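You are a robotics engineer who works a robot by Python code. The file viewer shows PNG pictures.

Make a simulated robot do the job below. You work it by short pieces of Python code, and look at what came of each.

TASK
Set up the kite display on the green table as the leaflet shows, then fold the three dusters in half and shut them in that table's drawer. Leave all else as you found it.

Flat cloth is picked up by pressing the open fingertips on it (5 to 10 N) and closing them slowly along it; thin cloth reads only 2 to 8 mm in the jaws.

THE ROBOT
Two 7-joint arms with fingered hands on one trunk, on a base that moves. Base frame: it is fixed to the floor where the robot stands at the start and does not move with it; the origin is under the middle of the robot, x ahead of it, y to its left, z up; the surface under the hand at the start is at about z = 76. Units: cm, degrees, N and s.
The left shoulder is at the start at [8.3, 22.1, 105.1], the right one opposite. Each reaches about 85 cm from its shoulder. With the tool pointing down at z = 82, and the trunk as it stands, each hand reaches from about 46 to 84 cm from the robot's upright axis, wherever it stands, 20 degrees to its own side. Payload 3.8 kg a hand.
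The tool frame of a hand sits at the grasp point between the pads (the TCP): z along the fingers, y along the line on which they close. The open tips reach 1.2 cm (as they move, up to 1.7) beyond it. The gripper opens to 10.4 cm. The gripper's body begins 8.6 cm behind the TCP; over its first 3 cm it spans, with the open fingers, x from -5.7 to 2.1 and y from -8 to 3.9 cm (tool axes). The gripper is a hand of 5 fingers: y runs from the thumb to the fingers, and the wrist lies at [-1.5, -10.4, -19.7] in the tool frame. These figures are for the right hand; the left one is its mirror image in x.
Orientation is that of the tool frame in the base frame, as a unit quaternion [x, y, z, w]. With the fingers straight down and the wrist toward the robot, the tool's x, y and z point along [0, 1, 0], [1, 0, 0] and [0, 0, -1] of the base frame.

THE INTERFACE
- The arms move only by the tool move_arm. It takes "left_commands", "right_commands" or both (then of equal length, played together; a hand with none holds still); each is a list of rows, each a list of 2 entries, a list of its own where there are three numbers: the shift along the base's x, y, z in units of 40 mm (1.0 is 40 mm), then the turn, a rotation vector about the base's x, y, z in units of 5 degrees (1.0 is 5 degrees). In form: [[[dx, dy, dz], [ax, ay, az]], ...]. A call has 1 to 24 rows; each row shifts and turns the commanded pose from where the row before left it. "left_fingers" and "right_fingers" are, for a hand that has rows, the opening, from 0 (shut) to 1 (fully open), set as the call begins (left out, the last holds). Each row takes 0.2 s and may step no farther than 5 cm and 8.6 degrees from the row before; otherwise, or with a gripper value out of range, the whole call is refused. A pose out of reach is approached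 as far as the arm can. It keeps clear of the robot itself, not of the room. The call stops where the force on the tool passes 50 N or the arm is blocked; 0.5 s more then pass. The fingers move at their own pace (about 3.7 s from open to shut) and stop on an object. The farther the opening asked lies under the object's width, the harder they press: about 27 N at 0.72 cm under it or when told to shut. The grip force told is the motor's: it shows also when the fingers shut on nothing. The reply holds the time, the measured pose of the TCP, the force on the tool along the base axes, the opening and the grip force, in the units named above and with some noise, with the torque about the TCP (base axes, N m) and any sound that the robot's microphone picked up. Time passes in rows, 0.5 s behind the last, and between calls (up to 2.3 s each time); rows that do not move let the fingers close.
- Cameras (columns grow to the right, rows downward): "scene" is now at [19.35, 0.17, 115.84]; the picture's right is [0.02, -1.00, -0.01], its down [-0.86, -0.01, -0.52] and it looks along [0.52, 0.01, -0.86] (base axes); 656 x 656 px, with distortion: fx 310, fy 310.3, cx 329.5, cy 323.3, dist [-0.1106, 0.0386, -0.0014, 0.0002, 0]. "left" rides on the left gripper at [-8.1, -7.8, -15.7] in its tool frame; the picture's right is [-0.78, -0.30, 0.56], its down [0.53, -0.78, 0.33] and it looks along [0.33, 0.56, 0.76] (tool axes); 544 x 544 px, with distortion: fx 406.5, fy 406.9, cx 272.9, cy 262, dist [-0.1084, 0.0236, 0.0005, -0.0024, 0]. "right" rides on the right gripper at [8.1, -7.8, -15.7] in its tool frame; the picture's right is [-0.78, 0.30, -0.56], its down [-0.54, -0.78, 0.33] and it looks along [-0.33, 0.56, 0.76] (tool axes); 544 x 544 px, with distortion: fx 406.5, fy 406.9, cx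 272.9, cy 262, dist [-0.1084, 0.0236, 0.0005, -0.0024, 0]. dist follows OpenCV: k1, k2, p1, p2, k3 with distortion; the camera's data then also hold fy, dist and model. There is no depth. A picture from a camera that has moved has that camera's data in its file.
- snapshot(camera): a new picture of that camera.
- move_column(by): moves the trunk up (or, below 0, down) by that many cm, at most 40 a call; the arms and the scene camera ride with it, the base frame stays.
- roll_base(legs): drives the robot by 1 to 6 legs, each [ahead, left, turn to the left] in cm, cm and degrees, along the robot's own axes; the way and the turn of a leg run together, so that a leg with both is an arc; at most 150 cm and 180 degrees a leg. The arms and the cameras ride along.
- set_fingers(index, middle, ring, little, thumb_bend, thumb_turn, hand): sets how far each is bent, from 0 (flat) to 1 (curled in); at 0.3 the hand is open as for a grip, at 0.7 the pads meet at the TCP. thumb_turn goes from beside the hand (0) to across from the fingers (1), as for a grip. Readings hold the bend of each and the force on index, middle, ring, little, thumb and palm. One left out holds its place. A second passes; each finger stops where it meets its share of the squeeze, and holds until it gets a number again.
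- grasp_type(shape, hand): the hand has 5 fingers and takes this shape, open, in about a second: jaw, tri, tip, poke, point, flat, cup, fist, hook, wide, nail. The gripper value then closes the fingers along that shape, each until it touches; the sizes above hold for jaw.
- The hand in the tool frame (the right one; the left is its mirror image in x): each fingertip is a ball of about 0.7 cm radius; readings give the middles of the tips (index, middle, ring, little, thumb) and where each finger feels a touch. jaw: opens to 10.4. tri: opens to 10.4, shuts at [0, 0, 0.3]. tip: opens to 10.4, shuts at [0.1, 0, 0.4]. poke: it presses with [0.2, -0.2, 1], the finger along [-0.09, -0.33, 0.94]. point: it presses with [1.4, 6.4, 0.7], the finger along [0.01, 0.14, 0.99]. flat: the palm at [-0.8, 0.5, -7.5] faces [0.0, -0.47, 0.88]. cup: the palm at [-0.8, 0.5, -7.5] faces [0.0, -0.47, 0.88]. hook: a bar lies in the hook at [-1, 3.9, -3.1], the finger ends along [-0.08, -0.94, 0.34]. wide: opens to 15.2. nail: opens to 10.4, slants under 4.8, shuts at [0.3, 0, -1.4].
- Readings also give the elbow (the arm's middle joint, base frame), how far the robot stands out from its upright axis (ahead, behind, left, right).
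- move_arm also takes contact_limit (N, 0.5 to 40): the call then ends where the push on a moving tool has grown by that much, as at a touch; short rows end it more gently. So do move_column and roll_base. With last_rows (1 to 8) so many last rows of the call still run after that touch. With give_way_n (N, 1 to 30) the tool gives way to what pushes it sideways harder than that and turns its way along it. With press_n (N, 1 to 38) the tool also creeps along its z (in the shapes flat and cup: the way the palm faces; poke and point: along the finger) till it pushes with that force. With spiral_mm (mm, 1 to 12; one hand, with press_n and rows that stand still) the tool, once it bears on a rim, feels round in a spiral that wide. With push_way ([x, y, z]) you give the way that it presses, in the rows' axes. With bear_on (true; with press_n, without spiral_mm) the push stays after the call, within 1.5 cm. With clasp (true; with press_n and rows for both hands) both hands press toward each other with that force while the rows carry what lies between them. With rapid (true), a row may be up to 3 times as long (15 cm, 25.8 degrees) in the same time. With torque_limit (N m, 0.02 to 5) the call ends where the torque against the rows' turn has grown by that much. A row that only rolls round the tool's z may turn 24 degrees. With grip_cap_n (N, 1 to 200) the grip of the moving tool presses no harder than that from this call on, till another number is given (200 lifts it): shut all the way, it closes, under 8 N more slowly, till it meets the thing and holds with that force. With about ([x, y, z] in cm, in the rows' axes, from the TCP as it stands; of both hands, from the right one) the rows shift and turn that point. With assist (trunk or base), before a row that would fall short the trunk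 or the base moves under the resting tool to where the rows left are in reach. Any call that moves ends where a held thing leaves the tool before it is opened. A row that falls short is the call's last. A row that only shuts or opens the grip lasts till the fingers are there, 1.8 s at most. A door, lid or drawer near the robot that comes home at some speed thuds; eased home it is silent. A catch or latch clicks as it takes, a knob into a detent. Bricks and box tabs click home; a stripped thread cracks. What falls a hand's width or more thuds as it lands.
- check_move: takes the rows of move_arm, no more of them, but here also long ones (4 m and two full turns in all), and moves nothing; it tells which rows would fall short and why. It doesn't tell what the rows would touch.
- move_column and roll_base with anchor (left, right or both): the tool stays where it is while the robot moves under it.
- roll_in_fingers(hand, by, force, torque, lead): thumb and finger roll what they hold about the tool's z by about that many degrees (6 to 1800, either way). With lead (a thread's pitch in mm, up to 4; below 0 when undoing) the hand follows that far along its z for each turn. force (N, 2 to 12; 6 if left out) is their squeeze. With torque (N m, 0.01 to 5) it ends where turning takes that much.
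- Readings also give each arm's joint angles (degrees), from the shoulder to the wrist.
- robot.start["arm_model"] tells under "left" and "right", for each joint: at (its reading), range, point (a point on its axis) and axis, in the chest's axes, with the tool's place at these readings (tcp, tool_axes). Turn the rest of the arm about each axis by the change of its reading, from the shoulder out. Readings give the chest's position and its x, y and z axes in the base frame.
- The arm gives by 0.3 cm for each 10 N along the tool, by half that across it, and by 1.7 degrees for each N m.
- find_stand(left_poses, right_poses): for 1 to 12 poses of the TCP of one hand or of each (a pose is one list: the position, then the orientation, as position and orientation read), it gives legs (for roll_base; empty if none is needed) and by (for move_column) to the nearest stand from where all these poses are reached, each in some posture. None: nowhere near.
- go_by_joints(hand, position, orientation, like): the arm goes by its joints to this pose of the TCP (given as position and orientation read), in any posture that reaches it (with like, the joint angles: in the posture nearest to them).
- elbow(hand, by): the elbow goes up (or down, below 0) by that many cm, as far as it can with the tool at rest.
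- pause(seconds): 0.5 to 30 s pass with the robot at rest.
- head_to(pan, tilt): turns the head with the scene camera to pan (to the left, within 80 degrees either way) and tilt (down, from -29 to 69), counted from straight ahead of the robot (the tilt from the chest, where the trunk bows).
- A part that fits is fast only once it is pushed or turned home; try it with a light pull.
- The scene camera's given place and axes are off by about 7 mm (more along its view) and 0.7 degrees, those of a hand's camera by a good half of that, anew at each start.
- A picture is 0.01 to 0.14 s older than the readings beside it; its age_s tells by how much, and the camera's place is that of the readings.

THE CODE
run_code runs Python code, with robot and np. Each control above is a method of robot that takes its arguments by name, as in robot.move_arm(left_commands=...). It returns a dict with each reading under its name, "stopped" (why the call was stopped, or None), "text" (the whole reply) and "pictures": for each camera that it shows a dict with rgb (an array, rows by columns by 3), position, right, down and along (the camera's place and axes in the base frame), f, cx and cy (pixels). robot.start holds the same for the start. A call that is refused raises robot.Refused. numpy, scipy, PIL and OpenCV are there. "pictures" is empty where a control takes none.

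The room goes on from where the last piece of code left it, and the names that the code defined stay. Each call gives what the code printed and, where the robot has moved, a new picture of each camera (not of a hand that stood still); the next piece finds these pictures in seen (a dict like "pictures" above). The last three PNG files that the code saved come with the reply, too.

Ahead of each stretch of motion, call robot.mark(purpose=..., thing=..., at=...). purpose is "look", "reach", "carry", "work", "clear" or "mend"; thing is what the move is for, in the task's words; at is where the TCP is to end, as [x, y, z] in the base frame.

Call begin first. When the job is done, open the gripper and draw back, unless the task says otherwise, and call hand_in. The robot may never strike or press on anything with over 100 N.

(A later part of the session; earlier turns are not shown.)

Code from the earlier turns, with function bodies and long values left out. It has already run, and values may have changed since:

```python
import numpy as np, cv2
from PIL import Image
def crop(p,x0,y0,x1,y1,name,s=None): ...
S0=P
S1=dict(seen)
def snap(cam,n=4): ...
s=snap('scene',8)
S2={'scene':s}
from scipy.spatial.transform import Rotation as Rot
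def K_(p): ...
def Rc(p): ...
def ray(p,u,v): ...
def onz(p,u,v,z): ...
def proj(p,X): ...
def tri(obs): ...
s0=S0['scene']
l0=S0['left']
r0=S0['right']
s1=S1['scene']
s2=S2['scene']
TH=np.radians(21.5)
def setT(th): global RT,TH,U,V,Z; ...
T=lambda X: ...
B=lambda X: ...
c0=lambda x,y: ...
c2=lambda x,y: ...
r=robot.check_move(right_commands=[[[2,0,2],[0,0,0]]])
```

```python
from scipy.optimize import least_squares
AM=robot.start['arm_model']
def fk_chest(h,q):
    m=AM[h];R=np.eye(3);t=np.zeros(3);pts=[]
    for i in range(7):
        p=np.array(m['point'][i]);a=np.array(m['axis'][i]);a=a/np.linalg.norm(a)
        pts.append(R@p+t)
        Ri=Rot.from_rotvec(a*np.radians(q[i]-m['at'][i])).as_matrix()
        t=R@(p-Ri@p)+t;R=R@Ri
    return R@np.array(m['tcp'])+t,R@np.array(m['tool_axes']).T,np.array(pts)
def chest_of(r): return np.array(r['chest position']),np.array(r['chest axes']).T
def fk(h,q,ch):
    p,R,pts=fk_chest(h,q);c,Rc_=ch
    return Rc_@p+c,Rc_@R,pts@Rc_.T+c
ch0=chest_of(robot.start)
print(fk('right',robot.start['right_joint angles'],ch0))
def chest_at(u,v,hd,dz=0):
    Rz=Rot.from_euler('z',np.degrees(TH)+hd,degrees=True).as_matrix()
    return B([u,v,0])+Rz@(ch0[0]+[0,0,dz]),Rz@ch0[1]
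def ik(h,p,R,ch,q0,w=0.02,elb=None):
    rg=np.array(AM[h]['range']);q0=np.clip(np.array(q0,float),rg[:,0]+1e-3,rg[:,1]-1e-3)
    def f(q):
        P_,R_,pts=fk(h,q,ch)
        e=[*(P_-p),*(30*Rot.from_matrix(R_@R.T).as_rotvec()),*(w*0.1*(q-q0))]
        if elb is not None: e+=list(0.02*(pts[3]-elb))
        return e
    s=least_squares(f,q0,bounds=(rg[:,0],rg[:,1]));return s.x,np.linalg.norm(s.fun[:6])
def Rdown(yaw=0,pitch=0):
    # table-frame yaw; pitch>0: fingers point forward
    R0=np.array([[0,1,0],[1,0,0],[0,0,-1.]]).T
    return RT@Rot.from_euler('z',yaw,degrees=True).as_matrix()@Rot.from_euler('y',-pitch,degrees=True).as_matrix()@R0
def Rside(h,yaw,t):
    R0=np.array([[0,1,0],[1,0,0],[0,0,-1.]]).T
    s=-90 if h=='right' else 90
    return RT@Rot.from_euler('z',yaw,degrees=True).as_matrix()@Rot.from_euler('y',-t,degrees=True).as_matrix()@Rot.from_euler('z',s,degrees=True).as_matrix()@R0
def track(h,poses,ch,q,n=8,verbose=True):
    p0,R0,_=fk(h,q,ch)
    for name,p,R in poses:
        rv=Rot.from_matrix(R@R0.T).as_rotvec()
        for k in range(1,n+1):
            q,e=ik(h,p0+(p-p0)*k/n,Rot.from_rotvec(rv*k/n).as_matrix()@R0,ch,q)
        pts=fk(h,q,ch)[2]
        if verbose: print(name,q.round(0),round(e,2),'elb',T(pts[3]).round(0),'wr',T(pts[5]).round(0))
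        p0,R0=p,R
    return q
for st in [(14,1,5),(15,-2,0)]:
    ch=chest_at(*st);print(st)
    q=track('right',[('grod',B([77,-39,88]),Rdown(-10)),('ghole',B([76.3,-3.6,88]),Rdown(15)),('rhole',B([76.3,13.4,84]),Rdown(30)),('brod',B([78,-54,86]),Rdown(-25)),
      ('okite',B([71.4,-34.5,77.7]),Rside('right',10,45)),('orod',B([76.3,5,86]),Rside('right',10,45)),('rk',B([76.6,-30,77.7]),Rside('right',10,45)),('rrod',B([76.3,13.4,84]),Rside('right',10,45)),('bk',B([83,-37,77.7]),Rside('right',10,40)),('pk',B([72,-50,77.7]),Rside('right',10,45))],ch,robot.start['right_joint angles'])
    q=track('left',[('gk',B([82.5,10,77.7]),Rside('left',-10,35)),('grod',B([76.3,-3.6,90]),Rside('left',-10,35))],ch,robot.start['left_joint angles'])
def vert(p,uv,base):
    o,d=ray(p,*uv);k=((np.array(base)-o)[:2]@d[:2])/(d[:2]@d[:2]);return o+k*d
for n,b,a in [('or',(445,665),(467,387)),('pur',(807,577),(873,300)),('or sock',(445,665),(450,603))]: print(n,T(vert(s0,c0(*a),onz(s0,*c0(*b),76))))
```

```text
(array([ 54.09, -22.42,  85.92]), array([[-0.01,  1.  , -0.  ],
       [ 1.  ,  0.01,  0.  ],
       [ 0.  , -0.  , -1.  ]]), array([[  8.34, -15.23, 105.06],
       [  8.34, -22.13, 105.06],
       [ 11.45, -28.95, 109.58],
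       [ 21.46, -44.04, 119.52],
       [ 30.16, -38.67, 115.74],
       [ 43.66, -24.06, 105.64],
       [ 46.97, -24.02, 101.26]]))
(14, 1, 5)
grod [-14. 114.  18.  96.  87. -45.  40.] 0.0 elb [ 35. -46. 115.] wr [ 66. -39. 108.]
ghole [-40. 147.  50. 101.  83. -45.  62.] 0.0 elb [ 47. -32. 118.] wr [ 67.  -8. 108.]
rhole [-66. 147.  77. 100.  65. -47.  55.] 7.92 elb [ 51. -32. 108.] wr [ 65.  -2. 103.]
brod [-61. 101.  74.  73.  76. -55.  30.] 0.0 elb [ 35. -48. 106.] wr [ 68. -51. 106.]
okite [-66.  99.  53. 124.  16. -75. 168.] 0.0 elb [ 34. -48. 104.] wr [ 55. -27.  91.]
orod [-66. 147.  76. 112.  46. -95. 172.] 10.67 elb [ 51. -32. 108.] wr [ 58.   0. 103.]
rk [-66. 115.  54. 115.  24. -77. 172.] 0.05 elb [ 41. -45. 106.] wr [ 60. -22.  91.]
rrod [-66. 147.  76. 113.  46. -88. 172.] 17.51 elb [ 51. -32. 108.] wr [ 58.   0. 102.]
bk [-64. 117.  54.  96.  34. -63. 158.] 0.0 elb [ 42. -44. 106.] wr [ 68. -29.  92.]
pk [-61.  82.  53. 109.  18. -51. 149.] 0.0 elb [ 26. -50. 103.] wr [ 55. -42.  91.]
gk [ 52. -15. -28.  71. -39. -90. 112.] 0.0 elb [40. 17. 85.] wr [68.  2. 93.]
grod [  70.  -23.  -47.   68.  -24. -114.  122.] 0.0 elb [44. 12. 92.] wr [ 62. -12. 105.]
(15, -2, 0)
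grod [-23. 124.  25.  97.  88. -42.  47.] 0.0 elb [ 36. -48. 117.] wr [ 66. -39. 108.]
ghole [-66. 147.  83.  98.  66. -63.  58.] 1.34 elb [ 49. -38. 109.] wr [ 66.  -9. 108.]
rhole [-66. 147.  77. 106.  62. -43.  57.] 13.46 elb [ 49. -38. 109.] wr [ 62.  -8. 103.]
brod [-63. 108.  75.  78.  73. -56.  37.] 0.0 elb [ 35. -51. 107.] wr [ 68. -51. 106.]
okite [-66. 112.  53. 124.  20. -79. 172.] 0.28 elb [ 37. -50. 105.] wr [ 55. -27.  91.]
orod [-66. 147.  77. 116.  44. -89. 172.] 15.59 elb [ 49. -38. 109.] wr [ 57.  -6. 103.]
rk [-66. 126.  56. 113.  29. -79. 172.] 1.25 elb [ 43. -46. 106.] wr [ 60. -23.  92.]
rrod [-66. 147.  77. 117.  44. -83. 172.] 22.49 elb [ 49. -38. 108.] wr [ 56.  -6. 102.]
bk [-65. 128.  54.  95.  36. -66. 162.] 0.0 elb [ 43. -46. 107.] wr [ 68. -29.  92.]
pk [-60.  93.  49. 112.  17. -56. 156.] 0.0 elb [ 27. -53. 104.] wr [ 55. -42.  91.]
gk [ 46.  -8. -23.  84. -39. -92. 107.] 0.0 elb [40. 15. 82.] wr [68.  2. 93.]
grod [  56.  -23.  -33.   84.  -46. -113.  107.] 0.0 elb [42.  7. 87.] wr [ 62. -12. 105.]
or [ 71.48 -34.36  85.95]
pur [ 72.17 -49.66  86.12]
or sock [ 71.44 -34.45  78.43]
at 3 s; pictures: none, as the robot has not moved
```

```python
def ik_all(h,p,R,ch,n=40,seed=0):
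    rng=np.random.default_rng(seed);rg=np.array(AM[h]['range']);out=[]
    for i in range(n):
        q0=rng.uniform(rg[:,0],rg[:,1]);q,e=ik(h,p,R,ch,q0,w=0.001)
        if e<0.05: out.append(q)
    return out
ch=chest_at(13,2,7)
for q in sorted(ik_all('right',B([66,-25,97]),Rdown(-5),ch,30),key=lambda q:q[1]): print(q.round(0),T(fk('right',q,ch)[2][3]).round(0))
seqR=[('grod',B([77,-39,88]),Rdown(-10)),('ghole',B([76.3,-3.6,88]),Rdown(15)),('rhole',B([76.3,13.4,84]),Rdown(30)),('brod',B([78,-54,86]),Rdown(-25)),
      ('okite',B([71.4,-34.5,77.7]),Rside('right',10,45)),('orod',B([76.3,5,86]),Rside('right',10,45)),('rk',B([76.6,-30,77.7]),Rside('right',10,45)),('rrod',B([76.3,13.4,84]),Rside('right',10,45)),('bk',B([83,-37,77.7]),Rside('right',10,40)),('pk',B([72,-50,77.7]),Rside('right',10,45))]
for q0 in [[70,45,-30,100,30,-80,20],[110,50,-80,100,60,-60,50]]:
    q,e=ik('right',B([66,-25,97]),Rdown(-5),ch,q0);print('start',q.round(0),e,T(fk('right',q,ch)[2][3]))
    track('right',seqR,ch,q)
```

```text
[  50.   49.    2.  125.   47. -115.   33.] [ 40. -39.  91.]
[  50.   49.    2.  125.   47. -115.   33.] [ 40. -39.  91.]
[  51.   67.   -7.  125.   61. -102.   43.] [ 37. -44.  97.]
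[  74.   82.  -36.  125. -109.   88. -131.] [ 33. -47. 104.]
[ 149.   85. -114.  125.   76.  -81.   51.] [ 32. -47. 108.]
[ 125.   85.  -89.  125. -105.   83. -129.] [ 32. -47. 107.]
[-49.  95.  85. 125.  75. -82.  51.] [ 32. -47. 107.]
[-66.  95. 102. 125.  74. -84.  51.] [ 33. -47. 107.]
[ -33.   95.   68.  125. -104.   81. -129.] [ 32. -47. 108.]
[  -4.   97.   38.  125. -102.   78. -128.] [ 31. -47. 110.]
[ 22. 123.   2. 125.  93. -54.  54.] [ 28. -43. 121.]
[  20.  147.   -7.  125.  -68.   33. -133.] [ 27. -35. 130.]
start [  50.   53.    0.  125.   51. -112.   36.] 0.0009462335885681807 [ 39.2  -40.57  92.33]
grod [ 45.  54.   1.  93.  44. -87.  16.] 0.0 elb [ 38. -41.  92.] wr [ 66. -39. 108.]
ghole [ 64.  24. -31. 101.  31. -96.  27.] 0.0 elb [ 47. -27.  89.] wr [ 67.  -8. 108.]
rhole [ 70.   5. -43.  81.  28. -84.  22.] 0.0 elb [ 49. -17.  90.] wr [ 68.   7. 104.]
brod [ 51.  57.   2.  70.  39. -78.  11.] 0.0 elb [ 38. -42.  94.] wr [ 68. -51. 106.]
okite [ 10.  11.  16. 123. -16. -73.  90.] 0.0 elb [ 25. -25.  76.] wr [ 55. -27.  91.]
orod [ 43. -22. -27.  90. -59. -98. 113.] 0.0 elb [37. -5. 83.] wr [60. 13. 99.]
rk [ 20.   8.   9. 114. -24. -74.  93.] 0.0 elb [ 30. -23.  77.] wr [ 60. -22.  91.]
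rrod [  55.  -23.  -38.   70.  -48. -103.  129.] 0.0 elb [41. -4. 86.] wr [60. 21. 97.]
bk [ 33.  26.   4.  94. -10. -74.  96.] 0.0 elb [ 36. -30.  81.] wr [ 68. -29.  92.]
pk [  7.  30.  31. 107.   8. -62.  87.] 0.0 elb [ 25. -35.  81.] wr [ 55. -42.  91.]
start [113.  85. -77. 125.  74. -84.  51.] 0.0005113977118458764 [ 32.6  -46.96 106.49]
grod [104.  82. -85.  93.  71. -62.  33.] 0.0 elb [ 35. -46. 105.] wr [ 66. -39. 108.]
ghole [105.  46. -86. 101.  63. -69.  51.] 0.0 elb [ 48. -35. 105.] wr [ 67.  -8. 108.]
rhole [102.  20. -88.  81.  62. -62.  44.] 0.0 elb [ 53. -22. 104.] wr [ 68.   7. 104.]
brod [102.  80. -86.  70.  74. -57.  26.] 0.0 elb [ 35. -46. 105.] wr [ 68. -51. 106.]
okite [  89.   86. -100.  123.   15.  -73.  164.] 0.0 elb [ 32. -47. 103.] wr [ 55. -27.  91.]
orod [  96.   14.  -90.   90.   30. -113.  169.] 0.0 elb [ 53. -20. 100.] wr [60. 13. 99.]
rk [ 90.  73. -98. 114.  19. -78. 163.] 0.0 elb [ 38. -44. 102.] wr [ 60. -22.  91.]
rrod [  94.   -4.  -91.   70.   28. -110.  168.] 0.0 elb [ 52. -11.  99.] wr [60. 21. 97.]
bk [ 91.  69. -95.  94.  28. -66. 148.] 0.0 elb [ 40. -44. 102.] wr [ 68. -29.  92.]
pk [ 87.  98. -98. 107.  19. -47. 153.] 0.0 elb [ 26. -48. 105.] wr [ 55. -42.  91.]
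at 3 s; pictures: none, as the robot has not moved
```

```python
LAST={'r':robot.start}
LOG=[]
def upd(r):
    if 'right_position' in r: LAST['r']=r
    return r
def pose(h,r=None):
    r=r or LAST['r'];return np.array(r[h+'_position'],float),Rot.from_quat(r[h+'_orientation']).as_matrix()
def path(p0,R0,wps,step=3.5,rstep=7,n=None,blend=True,ease=True):
    # wps: list of (p,R); rounded corners, eased ends -> list of poses
    Ps=[np.array(p0,float)]+[np.array(w[0],float) for w in wps];Rs=[R0]
    for w in wps: Rs.append(Rs[-1] if w[1] is None else w[1])
    L=[max(np.linalg.norm(Ps[i+1]-Ps[i])/step,np.degrees(Rot.from_matrix(Rs[i+1]@Rs[i].T).magnitude())/rstep,1e-6) for i in range(len(wps))]
    cum=np.r_[0,np.cumsum(L)];tot=cum[-1]
    if n is None: n=int(np.ceil(tot+(1.0 if ease and tot>1.5 else 0)-1e-9))
    n=max(n,1)
    w=np.ones(n)
    if ease and n>=3: w[0]=w[-1]=0.5
    s=np.cumsum(w)/w.sum()*tot
    out=[]
    for x in s:
        i=min(np.searchsorted(cum,x,side='right')-1,len(L)-1);f=min(1,(x-cum[i])/L[i])
        out.append((Ps[i]+(Ps[i+1]-Ps[i])*f,Rot.from_rotvec(Rot.from_matrix(Rs[i+1]@Rs[i].T).as_rotvec()*f).as_matrix()@Rs[i]))
    return out
def rows_of(p0,R0,ps):
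    rows=[]
    for p,R in ps:
        rows.append([((p-p0)/4).tolist(),(np.degrees(Rot.from_matrix(R@R0.T).as_rotvec())/5).tolist()]);p0,R0=p,R
    return rows
def brief(r,hs=('left','right')):
    print('t',r.get('time'),'stopped:',r.get('stopped'))
    known=set(robot.start.keys())
    for k in r:
        if k not in known: print('  *',k,r[k])
    for h in hs:
        p,R=pose(h,r)
        print(' ',h,'T',T(p),'F(T)',T(r[h+'_ft_force']),'M',r[h+'_moment'],'w',r[h+'_gripper_width'],'g',r[h+'_grasp_force'],'ff',r[h+'_finger forces'],'\n     q',r[h+'_joint angles'],'elb',T(r[h+'_elbow']))
def plan(left=None,right=None,step=3.5,rstep=7,n=None,ease=True):
    W={h:w for h,w in (('left',left),('right',right)) if w is not None}
    if n is None: n=max(len(path(*pose(h),w,step,rstep,None,ease=ease)) for h,w in W.items())
    return {h+'_commands':rows_of(*pose(h),path(*pose(h),w,step,rstep,n,ease=ease)) for h,w in W.items()}
def go(left=None,right=None,step=3.5,rstep=7,n=None,ease=True,hold=0,quiet=False,**kw):
    c=plan(left,right,step,rstep,n,ease)
    for k in c: c[k]+= [[[0,0,0],[0,0,0]]]*hold
    N=len(next(iter(c.values())))
    for i in range(0,N,24):
        r=upd(robot.move_arm(**{k:v[i:i+24] for k,v in c.items()},**kw))
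        if r['stopped']: break
    if not quiet: brief(r,[k[:-9] for k in c])
    return r
upd(r if 'right_position' in r else robot.start)
pl,Rl=pose('left');pr,Rr=pose('right')
robot.mark(purpose="reach",thing="rods and green kite",at=(pr+[-3,0,12]).tolist())
go(left=[(pl+[0,0,14],None)],right=[(pr+[-3,0,12],None)])
r=upd(robot.roll_base(legs=[[12.7,3.7,28.5]]));brief(r);print(r['robot x, y, heading'],r['stands out'])
r=upd(robot.head_to(pan=-25,tilt=26))
```

```text
t 4.2 stopped: None
  * left joints allow a turn about the tool's z of [170.0, -150.0]
  * right joints allow a turn about the tool's z of [100.0, -160.0]
  left T [59.83  3.08 96.37] F(T) [-0.13 -0.06 -0.4 ] M [0.0, -0.03, 0.0] w 10.37 g 0.1 ff [0.0, 0.1, 0.0, 0.0, 0.0, 0.1] 
     q [61.2, 37.0, -13.3, 116.8, 41.4, -112.1, 27.9] elb [39.93 26.31 90.8 ]
  right T [ 39.25 -39.47  97.9 ] F(T) [ 0.17  0.15 -0.1 ] M [-0.03, 0.01, -0.01] w 10.37 g 0.1 ff [0.1, 0.0, 0.0, 0.0, 0.0, 0.0] 
     q [-1.8, 124.1, 31.3, 123.7, 92.6, -56.7, 56.5] elb [ -1.94 -48.03 121.3 ]
t 6.3 stopped: None
  left T [64.28 33.53 96.25] F(T) [ 0.02 -0.22 -0.1 ] M [0.02, 0.02, 0.02] w 10.37 g 0.1 ff [0.1, 0.0, 0.0, 0.0, 0.1, 0.0] 
     q [61.1, 36.9, -13.2, 116.8, 41.4, -112.1, 27.9] elb [35.53 44.39 90.71]
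  right T [ 66.64 -13.69  97.8 ] F(T) [-0.15  0.17  0.  ] M [-0.02, -0.03, -0.01] w 10.37 g 0.0 ff [0.1, 0.1, 0.0, 0.1, 0.0, 0.0] 
     q [-2.0, 124.2, 31.3, 123.6, 92.5, -56.6, 56.5] elb [ 34.62 -40.93 121.3 ]
[11.43, 6.8, 28.5] [62.0, 38.0, 47.0, 53.0]
at 8 s; pictures: scene, right, left
```

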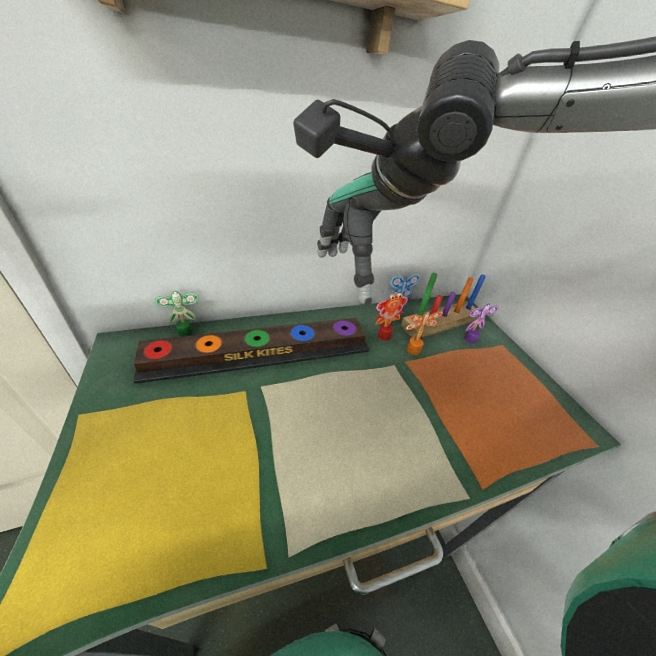

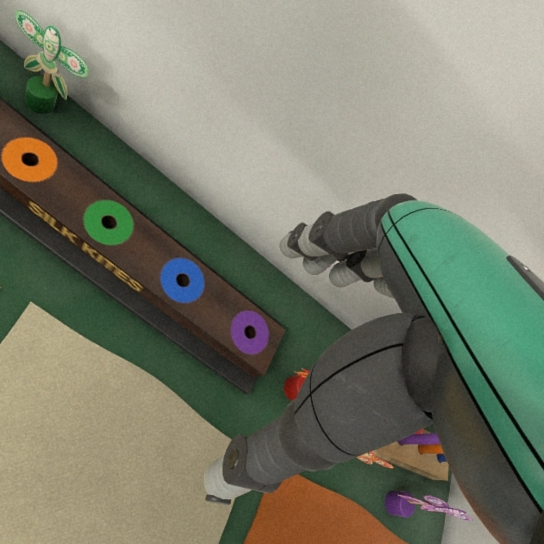

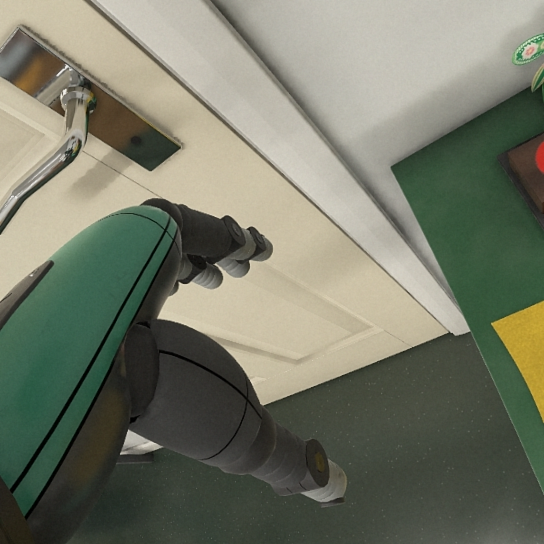

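```python
s3=snap('scene',8);r3=snap('right',4);l3=snap('left',4)
st3=LAST['r']
def gcrop(p,x0,y0,x1,y1,name,s=8,pts=None,g=10):
    x0,y0=max(0,int(x0)),max(0,int(y0));x1,y1=int(x1),int(y1)
    im=cv2.resize(p['rgb'][y0:y1,x0:x1],None,fx=s,fy=s,interpolation=cv2.INTER_CUBIC).copy()
    f=lambda u,v:(int(round((u-x0+.5)*s-.5)),int(round((v-y0+.5)*s-.5)))
    for u in range((x0//g+1)*g,x1,g):
        a=f(u,y0)[0];cv2.line(im,(a,0),(a,8),(255,255,0),1);cv2.putText(im,str(u),(a-14,22),0,0.45,(255,255,0),1)
    for v in range((y0//g+1)*g,y1,g):
        a=f(x0,v)[1];cv2.line(im,(0,a),(8,a),(255,255,0),1);cv2.putText(im,str(v),(10,a+5),0,0.45,(255,255,0),1)
    if pts is not None:
        for u,v in np.atleast_2d(pts): cv2.drawMarker(im,f(u,v),(0,255,255),cv2.MARKER_CROSS,12,1)
    if name: Image.fromarray(im).save(name)
    return im
gcrop(s3,365,260,515,370,'a.png',8)
gcrop(s3,125,280,385,390,'b.png',5)
gcrop(r3,0,0,160,200,'c.png',5)
```

```text
at 8 s; pictures: a.png, b.png, c.png
```

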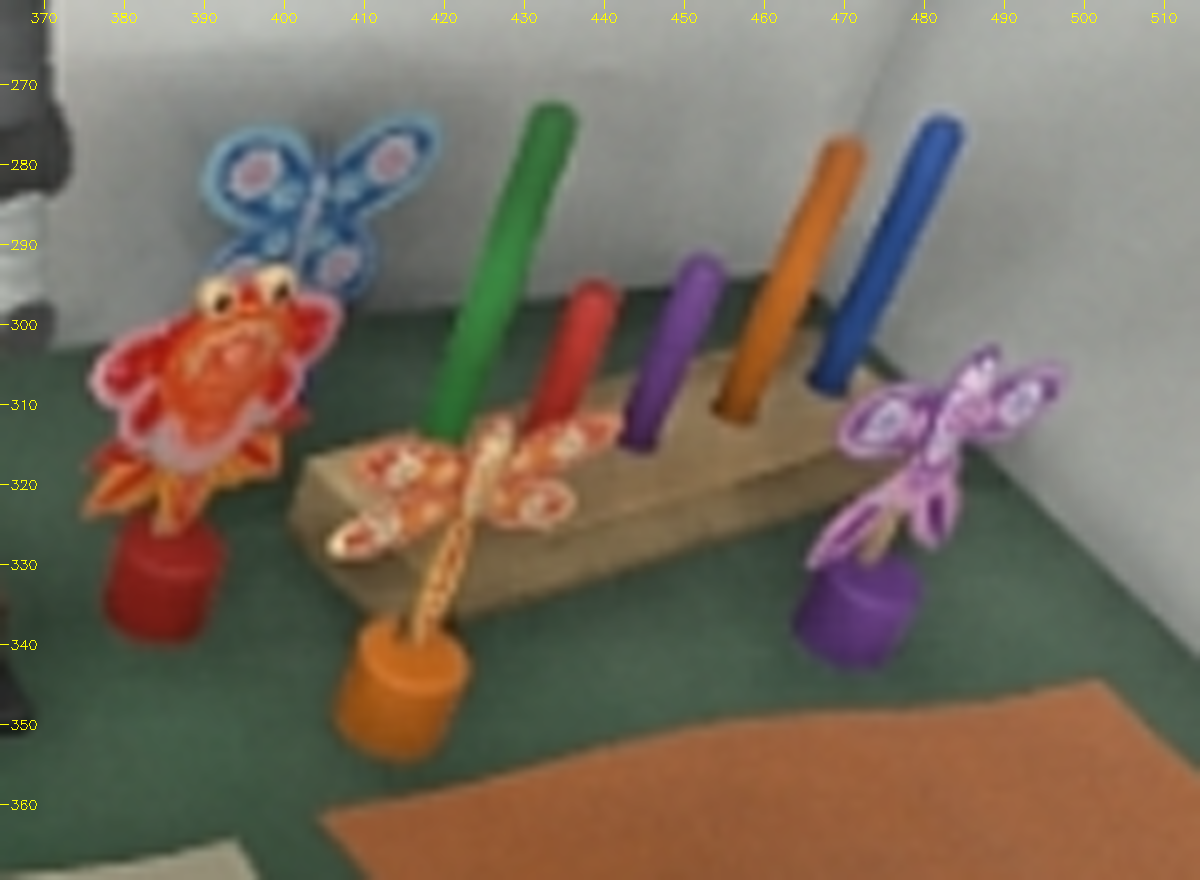

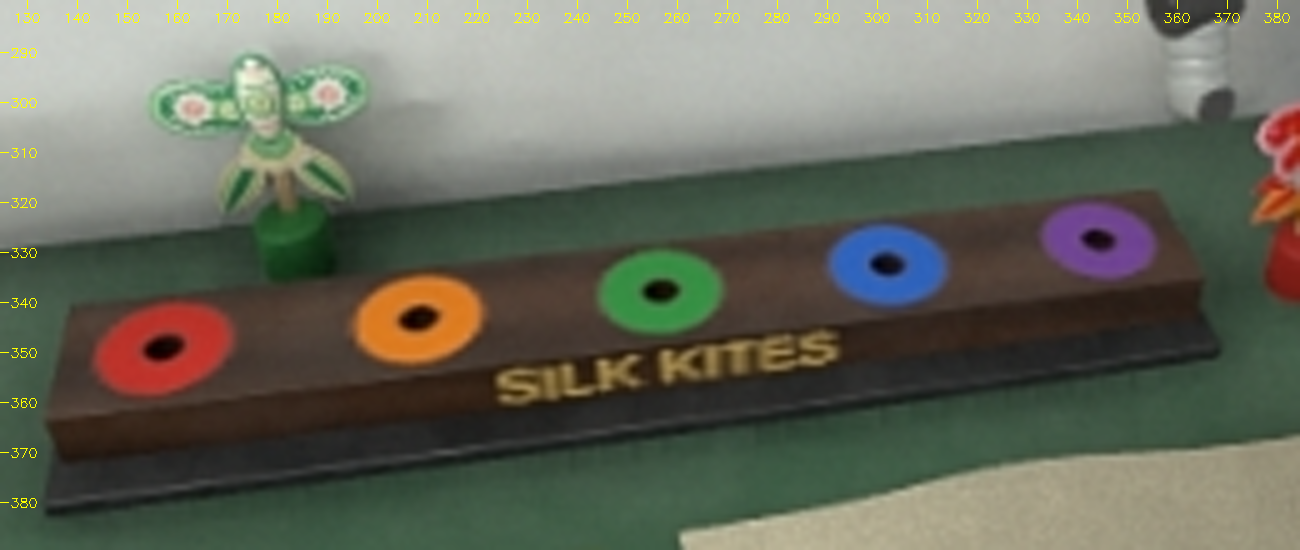

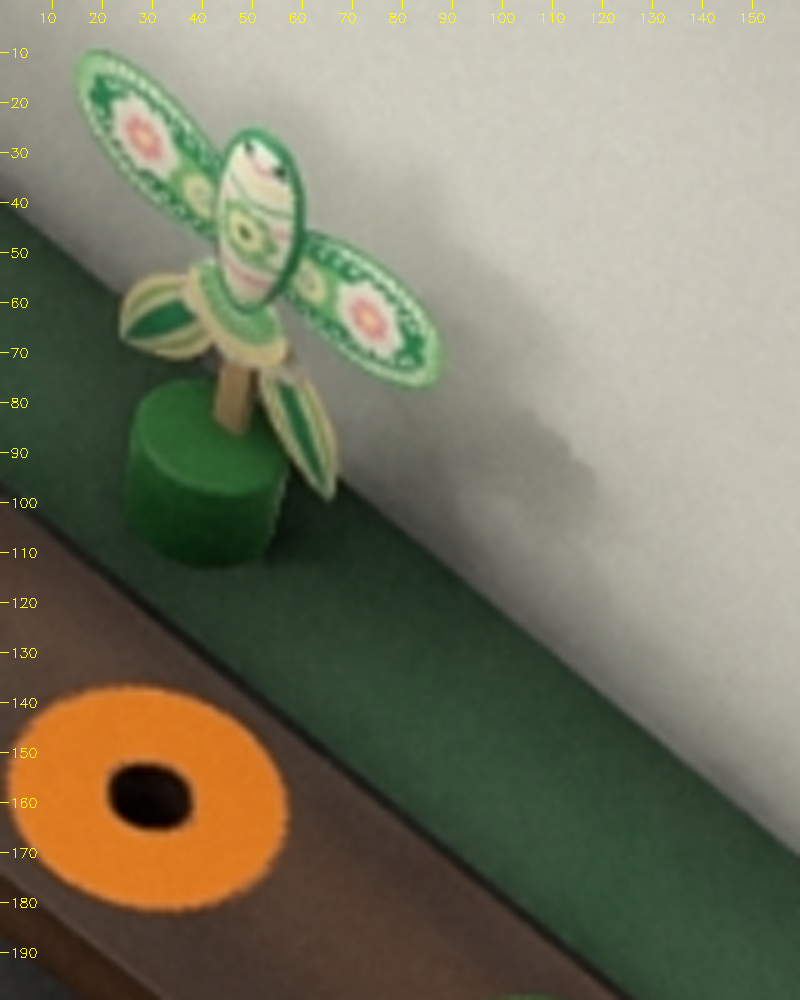

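```python
IM={};OBS=[]
def addim(n,p,cam,stand): IM[n]=dict(p=p,cam=cam,stand=stand)
for n,p,c,s in [('s0',s0,'scene',0),('s1',s1,'scene',0),('s2',s2,'scene',0),('r0',r0,'right',0),('l0',l0,'left',0),('s3',s3,'scene',1),('r3',r3,'right',1),('l3',l3,'left',1)]: addim(n,p,c,s)
def dark_centre(p,u,v,rad):
    im=p['rgb'].astype(float).max(2)
    for it in range(3):
        x0,y0=int(round(u))-rad,int(round(v))-rad
        if x0<0 or y0<0: return None
        w=im[y0:y0+2*rad+1,x0:x0+2*rad+1]
        if w.shape!=(2*rad+1,2*rad+1): return None
        yy,xx=np.mgrid[y0:y0+2*rad+1,x0:x0+2*rad+1];m=(xx-u)**2+(yy-v)**2<=rad**2
        hi=np.percentile(w[m],75);lo=w[m].min()
        a=np.clip((hi*0.8+lo*0.2-w)/(0.45*(hi-lo)),0,1)*m
        u,v=(a*xx).sum()/a.sum(),(a*yy).sum()/a.sum()
    return u,v
def corner(p,u,v,w=3):
    g=p['rgb'][...,0].astype(np.float32)
    c=cv2.cornerSubPix(g,np.array([[[u,v]]],np.float32),(w,w),(-1,-1),(3,30,0.01))[0,0]
    return (float(c[0]),float(c[1])) if np.hypot(c[0]-u,c[1]-v)<3 else (u,v)
H={'s0':dict(hr=(124,209.5),hg=(211,186),hb=(253,176),hp=(293.5,166.5)),'s1':dict(hb=(401,363),hp=(441,361)),'s2':dict(hg=(329.5,609),hb=(377,604),hp=(423.5,598)),
   's3':dict(hr=(157,349),ho=(208,343),hg=(256.5,337.5),hb=(302,332),hp=(344,327.5)),'l0':dict(hg=(231,153),hb=(298,66)),'r3':dict(ho=(30,159),hg=(109,222),hb=(183,280),hp=(250,332))}
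for n,d in H.items():
    for k,uv in d.items():
        c=dark_centre(IM[n]['p'],*uv,{'s':6,'r':13,'l':14}[n[0]]);OBS.append((n,k,*c,0.25))
Cn={'s0':dict(yFL=(55,398),yFR=(227,346),yBR=(206,232),yBL=(72,269),wFL=(243,336),wFR=(399,289),wBR=(343,195),wBL=(219,226),oFL=(412,281),oFR=(532,244),oBR=(458,169),oBL=(354,192)),
 's1':dict(yFL=(172,534),yFR=(345,541),yBR=(349,407),wFL=(365,536),wFR=(560,531),wBR=(490,397),wBL=(361,404),oFL=(579,527),oBL=(501,394),oBR=(630,386)),
 's3':dict(yFR=(266,569),yBR=(246,391),yBL=(78,415),wFL=(289,557),wFR=(470,498),wBR=(394,365),wBL=(261,386),oFL=(482,488),oFR=(599,447),oBR=(502,345),oBL=(404.5,361.5)),
 'r0':dict(oBL=(90,24),oBR=(327,133),wBR=(55,11)),'l0':dict(wBL=(316,228),yBR=(297,261),yBL=(99,507)),'r3':dict(wBL=(31,301),oBL=(288,474)),'l3':dict(yBL=(491,322))}
Cn['r3'].pop('oBL')
for n,d in Cn.items():
    for k,uv in d.items(): OBS.append((n,k,*corner(IM[n]['p'],*uv),0.6))
cc=lambda x0,y0,s:(lambda x,y:(x0+(x+.5)/s-.5,y0+(y+.5)/s-.5))
c0=cc(290,70,6);c2=cc(430,500,6);c3=cc(365,260,8);c3b=cc(125,280,5);cr3=cc(0,0,5);cr0=cc(100,0,4);c2b=cc(220,530,5)
M=[('tg',[('s0',c0(497,143)),('s2',c2(468,155)),('s3',c3(553,118))]),('tr',[('s0',c0(578,311)),('s2',c2(592,318)),('s3',c3(596,296))]),('tp',[('s0',c0(670,285)),('s2',c2(697,288)),('s3',c3(703,269))]),
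('to',[('s0',c0(776,166)),('s2',c2(787,162)),('s3',c3(843,150))]),('tb',[('s0',c0(865,143)),('s2',c2(885,136)),('s3',c3(941,130))]),
('pkL',[('s0',c0(797,378)),('s2',c2(930,460)),('s3',c3(884,421)),('r0',cr0(818,86))]),('pkR',[('s0',c0(913,354)),('s2',c2(1089,440)),('s3',c3(1019,402)),('r0',cr0(973,182))]),
('bkL',[('s0',c0(326,266)),('s2',c2(281,218)),('s3',c3(256,173))]),('bkR',[('s0',c0(438,243)),('s2',c2(398,198)),('s3',c3(393,160))]),
('okL',[('s0',c0(396,438)),('s2',c2(416,507)),('s3',c3(404,464))]),('okR',[('s0',c0(526,409)),('s2',c2(577,481)),('s3',c3(571,443))]),
('gkL',[('s2',c2b(143,164)),('s3',c3b(194,107)),('r3',cr3(143,137))]),('gkR',[('s2',c2b(260,153)),('s3',c3b(329,94)),('r3',cr3(368,320))]),
('tBL',[('s0',(72,209)),('s3',(97.5,333)),('l3',(390.5,166))]),('tFR',[('s0',(555,243)),('s3',(620,444))])]
for k,l in M:
    for n,uv in l: OBS.append((n,k,*uv,0.5 if k[:2] not in('tB','tF') else 1))
def corr(p,m,e=np.zeros(6),b=None):
    R=Rc(p);pos=np.array(p['position'])+R@m[:3]+e[:3];R=Rot.from_rotvec(np.radians(e[3:])).as_matrix()@R@Rot.from_rotvec(np.radians(m[3:])).as_matrix()
    if b is not None:
        Rb=Rot.from_euler('z',b[2],degrees=True).as_matrix();pos=Rb@pos+[b[0],b[1],0];R=Rb@R
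    q=dict(p);q.update(position=pos,right=R[:,0],down=R[:,1],along=R[:,2]);return q
def fproj(p,X):
    c=(np.atleast_2d(X)-p['position'])@np.array([p['right'],p['down'],p['along']]).T
    x,y=c[:,0]/c[:,2],c[:,1]/c[:,2];k1,k2,p1,p2,k3=p['dist'];r2=x*x+y*y;f=1+k1*r2+k2*r2*r2
    return np.c_[p['f']*(x*f+2*p1*x*y+p2*(r2+2*x*x))+p['cx'],p['fy']*(y*f+p1*(r2+2*y*y)+2*p2*x*y)+p['cy']]
CAL={};PT={};CI={}
def BA(cur=1,extra=None,verbose=True):
    ims=list(IM);names=sorted({o[1] for o in OBS if sum(q[1]==o[1] for q in OBS)>1});stands=sorted({v['stand'] for v in IM.values()}-{cur})
    X0=np.array([PT[k] if k in PT else tri([(IM[o[0]]['p'],o[2],o[3]) for o in OBS if o[1]==k])[0] for k in names])
    by={n:[(names.index(o[1]),o[2],o[3],o[4]) for o in OBS if o[0]==n and o[1] in names] for n in ims};by={n:np.array(v) for n,v in by.items() if len(v)}
    cams=['scene','left','right'];n1=18;n2=n1+6*len(ims);n3=n2+3*len(stands)
    def un(x):
        m=dict(zip(cams,x[:18].reshape(3,6)));e=dict(zip(ims,x[n1:n2].reshape(-1,6)));b=dict(zip(stands,x[n2:n3].reshape(-1,3)));return m,e,b,x[n3:].reshape(-1,3)
    def f(x,det=False):
        m,e,b,X=un(x);res=[];D={}
        for n,a in by.items():
            I=IM[n];q=corr(I['p'],m[I['cam']],e[n],b.get(I['stand']));d=fproj(q,X[a[:,0].astype(int)])-a[:,1:3];res.append((d/a[:,3:4]).ravel());D[n]=d
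        if det: return D
        res+=[m['scene']/[.4,.4,.6,.4,.4,.4],m['left']/[.25,.25,.3,.25,.25,.25],m['right']/[.25,.25,.3,.25,.25,.25]]
        for n in ims: res.append(e[n]/([.04]*3+[.05]*3 if IM[n]['cam']=='scene' else [.2]*3+[.2]*3))
        for s in stands: res.append(b[s]/[.5,.5,.5])
        P_=dict(zip(names,X))
        hz=np.array([P_[k][2] for k in names if k[0]=='h' and len(k)==2]);res.append((hz-hz.mean())/0.02)
        cz=np.array([P_[k][2] for k in names if k[0] in 'ywo' and k[1] in 'FB']);res.append((cz-cz.mean())/0.1)
        if extra: res.append(extra(P_))
        return np.concatenate(res)
    s=least_squares(f,np.r_[np.zeros(n3),X0.ravel()],loss='soft_l1',f_scale=2.0,max_nfev=25)
    m,e,b,X=un(s.x);CAL.update(m);PT.update(zip(names,X))
    for n in ims: CI[n]=corr(IM[n]['p'],m[IM[n]['cam']],e[n],b.get(IM[n]['stand']))
    if verbose:
        print(m,b);D=f(s.x,True)
        for n in D: print(n,'rms',np.sqrt((D[n]**2).mean()).round(2),e[n],[(names[int(a[0])],d.round(1)) for a,d in zip(by[n],D[n]) if np.abs(d).max()>1.5])
        for k in names: print(k,T(PT[k]))
BA()
```

```text
{'scene': array([ 0.69,  0.69,  0.69,  0.23, -0.86, -0.3 ]), 'left': array([ 0.12, -0.15, -0.46,  0.02,  0.01, -0.37]), 'right': array([-0.07,  0.01, -0.17, -0.11,  0.08,  0.08])} {0: array([0.23, 0.15, 0.09])}
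s0 rms 0.54 [-0.01  0.    0.01  0.   -0.    0.02] [('hr', array([0.2, 3.7]))]
s1 rms 0.29 [ 0.02  0.01 -0.01  0.01 -0.   -0.01] []
s2 rms 0.1 [-0.   -0.01  0.   -0.02  0.   -0.01] []
r0 rms 0.1 [-0.03 -0.01  0.12 -0.04 -0.06 -0.02] []
l0 rms 0.09 [-0.07 -0.09  0.18 -0.07 -0.09  0.11] []
s3 rms 0.16 [-0.01 -0.    0.    0.01  0.    0.  ] []
r3 rms 0.05 [-0.06  0.04 -0.09 -0.03  0.07 -0.08] []
l3 rms 0.23 [ 0.06 -0.06 -0.04 -0.05 -0.01  0.03] []
bkL [ 83.1  -33.41  84.46]
bkR [ 83.1  -37.61  84.59]
gkL [82.06 12.35 84.67]
gkR [82.31  7.82 84.59]
hb [ 75.31 -11.28  79.84]
hg [75.25 -2.98 79.84]
ho [75.2   5.33 79.85]
hp [ 75.37 -19.57  79.84]
hr [75.32 13.67 79.85]
oBL [ 67.2  -29.36  76.98]
oBR [ 67.33 -53.67  77.03]
oFL [ 42.5  -29.24  77.02]
oFR [ 42.63 -53.66  77.04]
okL [ 69.88 -30.49  85.23]
okR [ 69.8  -34.84  85.43]
pkL [ 70.48 -45.    84.43]
pkR [ 70.7  -49.55  84.42]
tBL [85.   26.44 76.65]
tFR [ 41.94 -58.5   76.71]
tb [ 77.81 -50.89  88.02]
tg [ 75.15 -35.69  90.86]
to [ 77.26 -47.16  87.97]
tp [ 76.56 -43.37  85.  ]
tr [ 75.86 -39.53  85.02]
wBL [66.59 -2.46 76.99]
wBR [ 66.83 -26.9   77.02]
wFL [41.91 -2.4  77.01]
wFR [ 42.06 -26.79  77.02]
yBL [66.03 24.44 76.97]
yBR [66.11  0.01 77.  ]
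yFL [41.3  24.26 77.01]
yFR [41.45  0.09 76.99]
at 8 s; pictures: none, as the robot has not moved
```

```python
OBS=[o for o in OBS if not(o[0]=='s0' and o[1]=='hr')]
BA(verbose=False)
def cylpts(c,r,z0,z1,n=40,axis=None):
    a=np.linspace(0,2*np.pi,n,endpoint=False);ring=np.c_[np.cos(a),np.sin(a),0*a]*r
    return np.r_[ring+[c[0],c[1],z0],ring+[c[0],c[1],z1]]
def overlay(p,box,polys,name=None,s=8,pts=None):
    x0,y0,x1,y1=[int(b) for b in box];x0=max(x0,0);y0=max(y0,0);im=gcrop(p,x0,y0,x1,y1,None,s,pts=None if pts is None else fproj(p,np.array(pts)),g=10 if s>=4 else 20)
    for X in polys:
        uv=(fproj(p,X)-[x0,y0]+.5)*s-.5
        cv2.polylines(im,[np.round(uv*16).astype(np.int32)],True,(255,255,255),1,cv2.LINE_AA,4)
    if name: Image.fromarray(im).save(name)
    return im
def cylpolys(p,c,r,z0,z1):
    X=cylpts(c,r,z0,z1);uv=fproj(p,X).astype(np.float32);h=cv2.convexHull(uv,returnPoints=False)[:,0];return [X[h],X[40:]]
ZT=76.75
for n,p,uv in [('r',CI['s3'],c3(168,549)),('o',CI['s3'],c3(413,655)),('p',CI['s3'],c3(870,582)),('g',CI['r3'],cr3(211,436))]: print(n,T(onz(p,*uv,ZT+2.4)))
print('g',T(tri([(CI['r3'],*cr3(211,436)),(CI['s3'],*c3b(291,222))])[0]))
print('p',T(tri([(CI['r0'],*cr0(756,291)),(CI['s3'],*c3(870,582))])[0]))
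KP={'r':B([75.2,-28.4,ZT]),'o':B([70.2,-32.6,ZT]),'p':B([70.9,-47.3,ZT]),'b':B([83.3,-35.5,ZT]),'g':B([82.4,10.1,ZT])}
def allpolys(p):
    o=[]
    for k,c in KP.items(): o+=cylpolys(p,c,1.2,ZT,ZT+2.4)
    for k in 'grpob': o+=cylpolys(p,PT['t'+k],0.5,79.85,PT['t'+k][2])
    for k in 'rogbp': o+=[cylpts(PT['h'+k],0.6,79.85,79.85)[:40]]
    return o
overlay(CI['s3'],(365,260,515,370),allpolys(CI['s3']),'a.png',8)
overlay(CI['r0'],(100,0,400,150),allpolys(CI['r0']),'b.png',4)
overlay(CI['r3'],(0,0,160,200),allpolys(CI['r3']),'c.png',5)
```

```text
r [ 74.62 -28.13  79.15]
o [ 69.89 -32.61  79.15]
p [ 70.16 -46.75  79.15]
g [82.53 10.11 79.15]
g [82.94 10.35 78.5 ]
p [ 70.77 -47.51  78.66]
at 8 s; pictures: a.png, b.png, c.png
```

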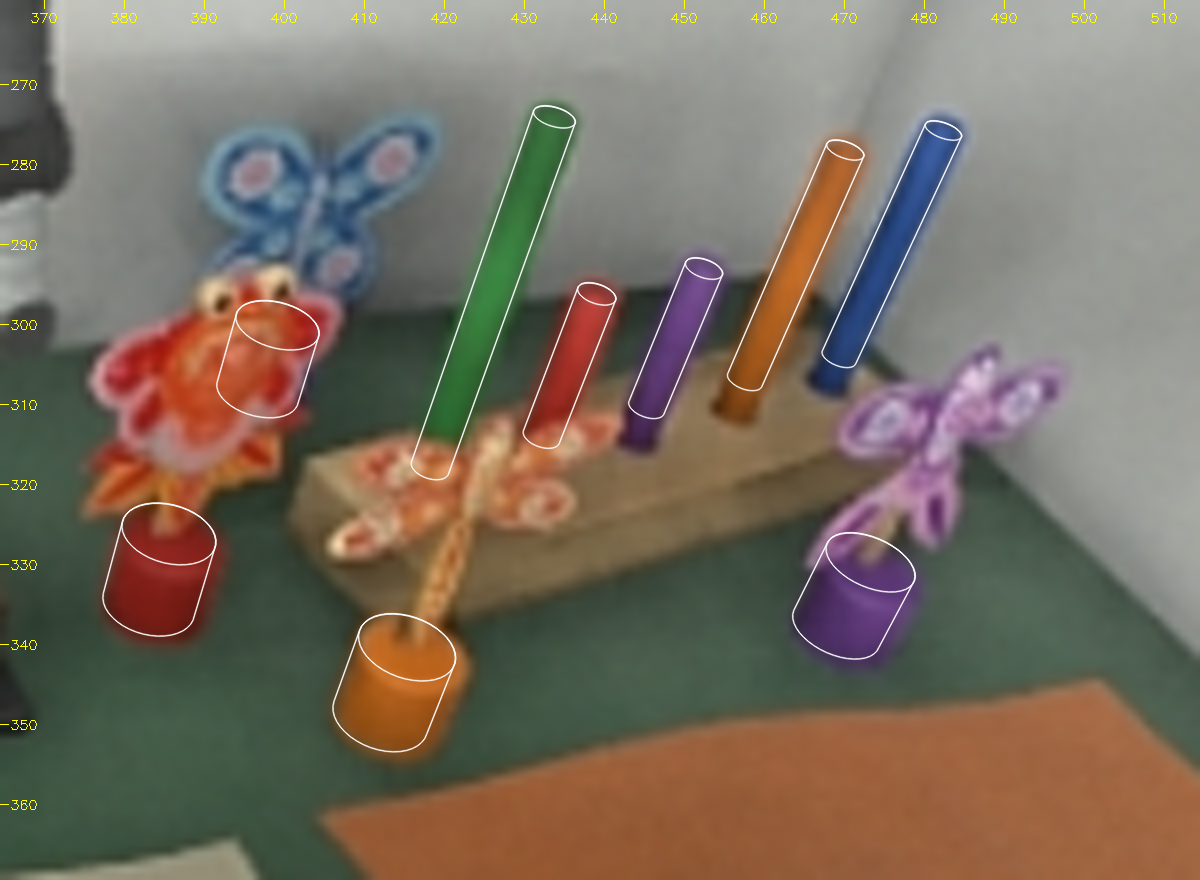

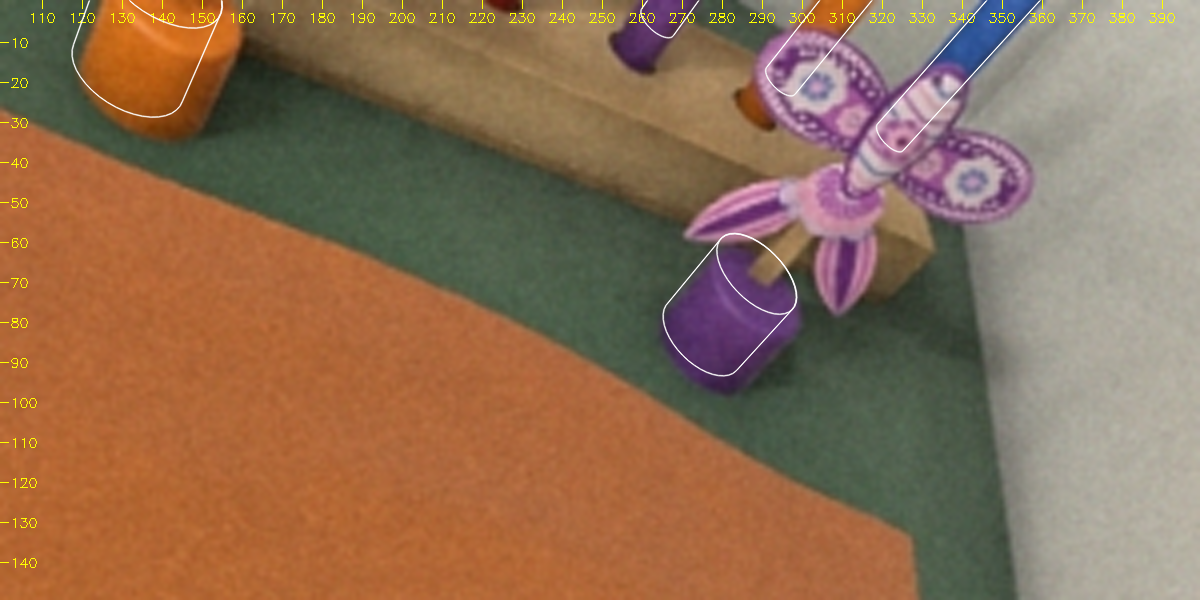

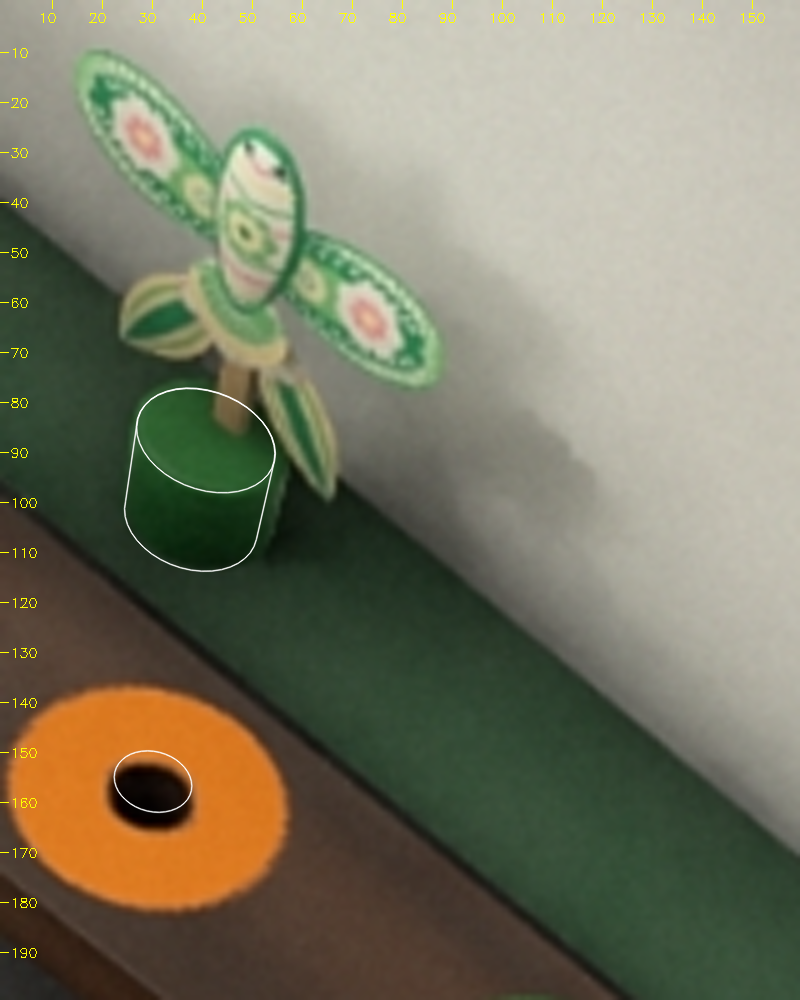

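```python
BA()
```

```text
{'scene': array([ 0.69,  0.67,  0.79,  0.23, -0.92, -0.29]), 'left': array([ 0.03, -0.22, -0.13,  0.  , -0.04, -0.39]), 'right': array([-0.02, -0.09,  0.1 , -0.09,  0.09,  0.09])} {0: array([0.14, 0.06, 0.04])}
s0 rms 0.23 [-0.01 -0.    0.01  0.02  0.    0.01] []
s1 rms 0.27 [ 0.02  0.01 -0.01  0.02 -0.   -0.01] []
s2 rms 0.1 [-0.01 -0.01  0.   -0.01  0.   -0.01] []
r0 rms 0.07 [ 0.02 -0.02  0.05 -0.02 -0.04 -0.02] []
l0 rms 0.09 [-0.01 -0.04  0.1  -0.06 -0.06  0.15] []
s3 rms 0.14 [-0.01 -0.   -0.   -0.01 -0.    0.  ] []
r3 rms 0.07 [ 0.02  0.06 -0.07 -0.02  0.02 -0.07] []
l3 rms 0.19 [ 0.09 -0.01 -0.02 -0.02 -0.03  0.02] []
bkL [ 83.86 -33.81  83.96]
bkR [ 83.88 -38.08  84.08]
gkL [82.71 12.52 84.22]
gkR [82.97  7.94 84.14]
hb [ 75.89 -11.4   79.35]
hg [75.82 -2.99 79.35]
ho [75.76  5.41 79.35]
hp [ 75.95 -19.78  79.35]
oBL [ 67.62 -29.63  76.52]
oBR [ 67.76 -54.21  76.54]
oFL [ 42.69 -29.53  76.55]
oFR [ 42.83 -54.18  76.56]
okL [ 70.42 -30.83  84.79]
okR [ 70.35 -35.24  84.97]
pkL [ 71.01 -45.49  83.99]
pkR [ 71.26 -50.12  83.95]
tBL [85.55 26.72 76.24]
tFR [ 42.18 -59.28  76.06]
tb [ 78.57 -51.58  87.52]
tg [ 75.79 -36.12  90.46]
to [ 78.   -47.79  87.48]
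tp [ 77.26 -43.92  84.49]
tr [ 76.53 -40.02  84.53]
wBL [67.04 -2.47 76.5 ]
wBR [ 67.25 -27.14  76.55]
wFL [42.08 -2.42 76.56]
wFR [ 42.23 -27.05  76.55]
yBL [66.43 24.7  76.53]
yBR [66.53  0.03 76.54]
yFL [41.49 24.56 76.54]
yFR [41.61  0.09 76.54]
at 8 s; pictures: none, as the robot has not moved
```

```python
a=gcrop(s3,340,0,420,70,None,7);b=gcrop(s1,420,80,500,150,None,7);c=gcrop(s2,370,315,450,385,None,7)
Image.fromarray(np.hstack([a,b,c])).save('a.png')
def enh(p,lo,hi):
    q=dict(p);q['rgb']=np.clip((p['rgb'].astype(float)-lo)/(hi-lo)*255,0,255).astype(np.uint8);return q
gcrop(enh(s3,90,200),440,0,656,330,'b.png',3,g=20)
gcrop(enh(s2,110,200),440,0,656,600,'c.png',2,g=40)
for uv in [(440,405),(500,510),(583,654)]: print('floor',uv,T(onz(CI['s0'],*uv,0)))
```

```text
floor (440, 405) [ 35.8  -56.33   0.  ]
floor (500, 510) [ -3.06 -57.77   0.  ]
floor (583, 654) [-38.36 -58.37   0.  ]
at 8 s; pictures: a.png, b.png, c.png
```

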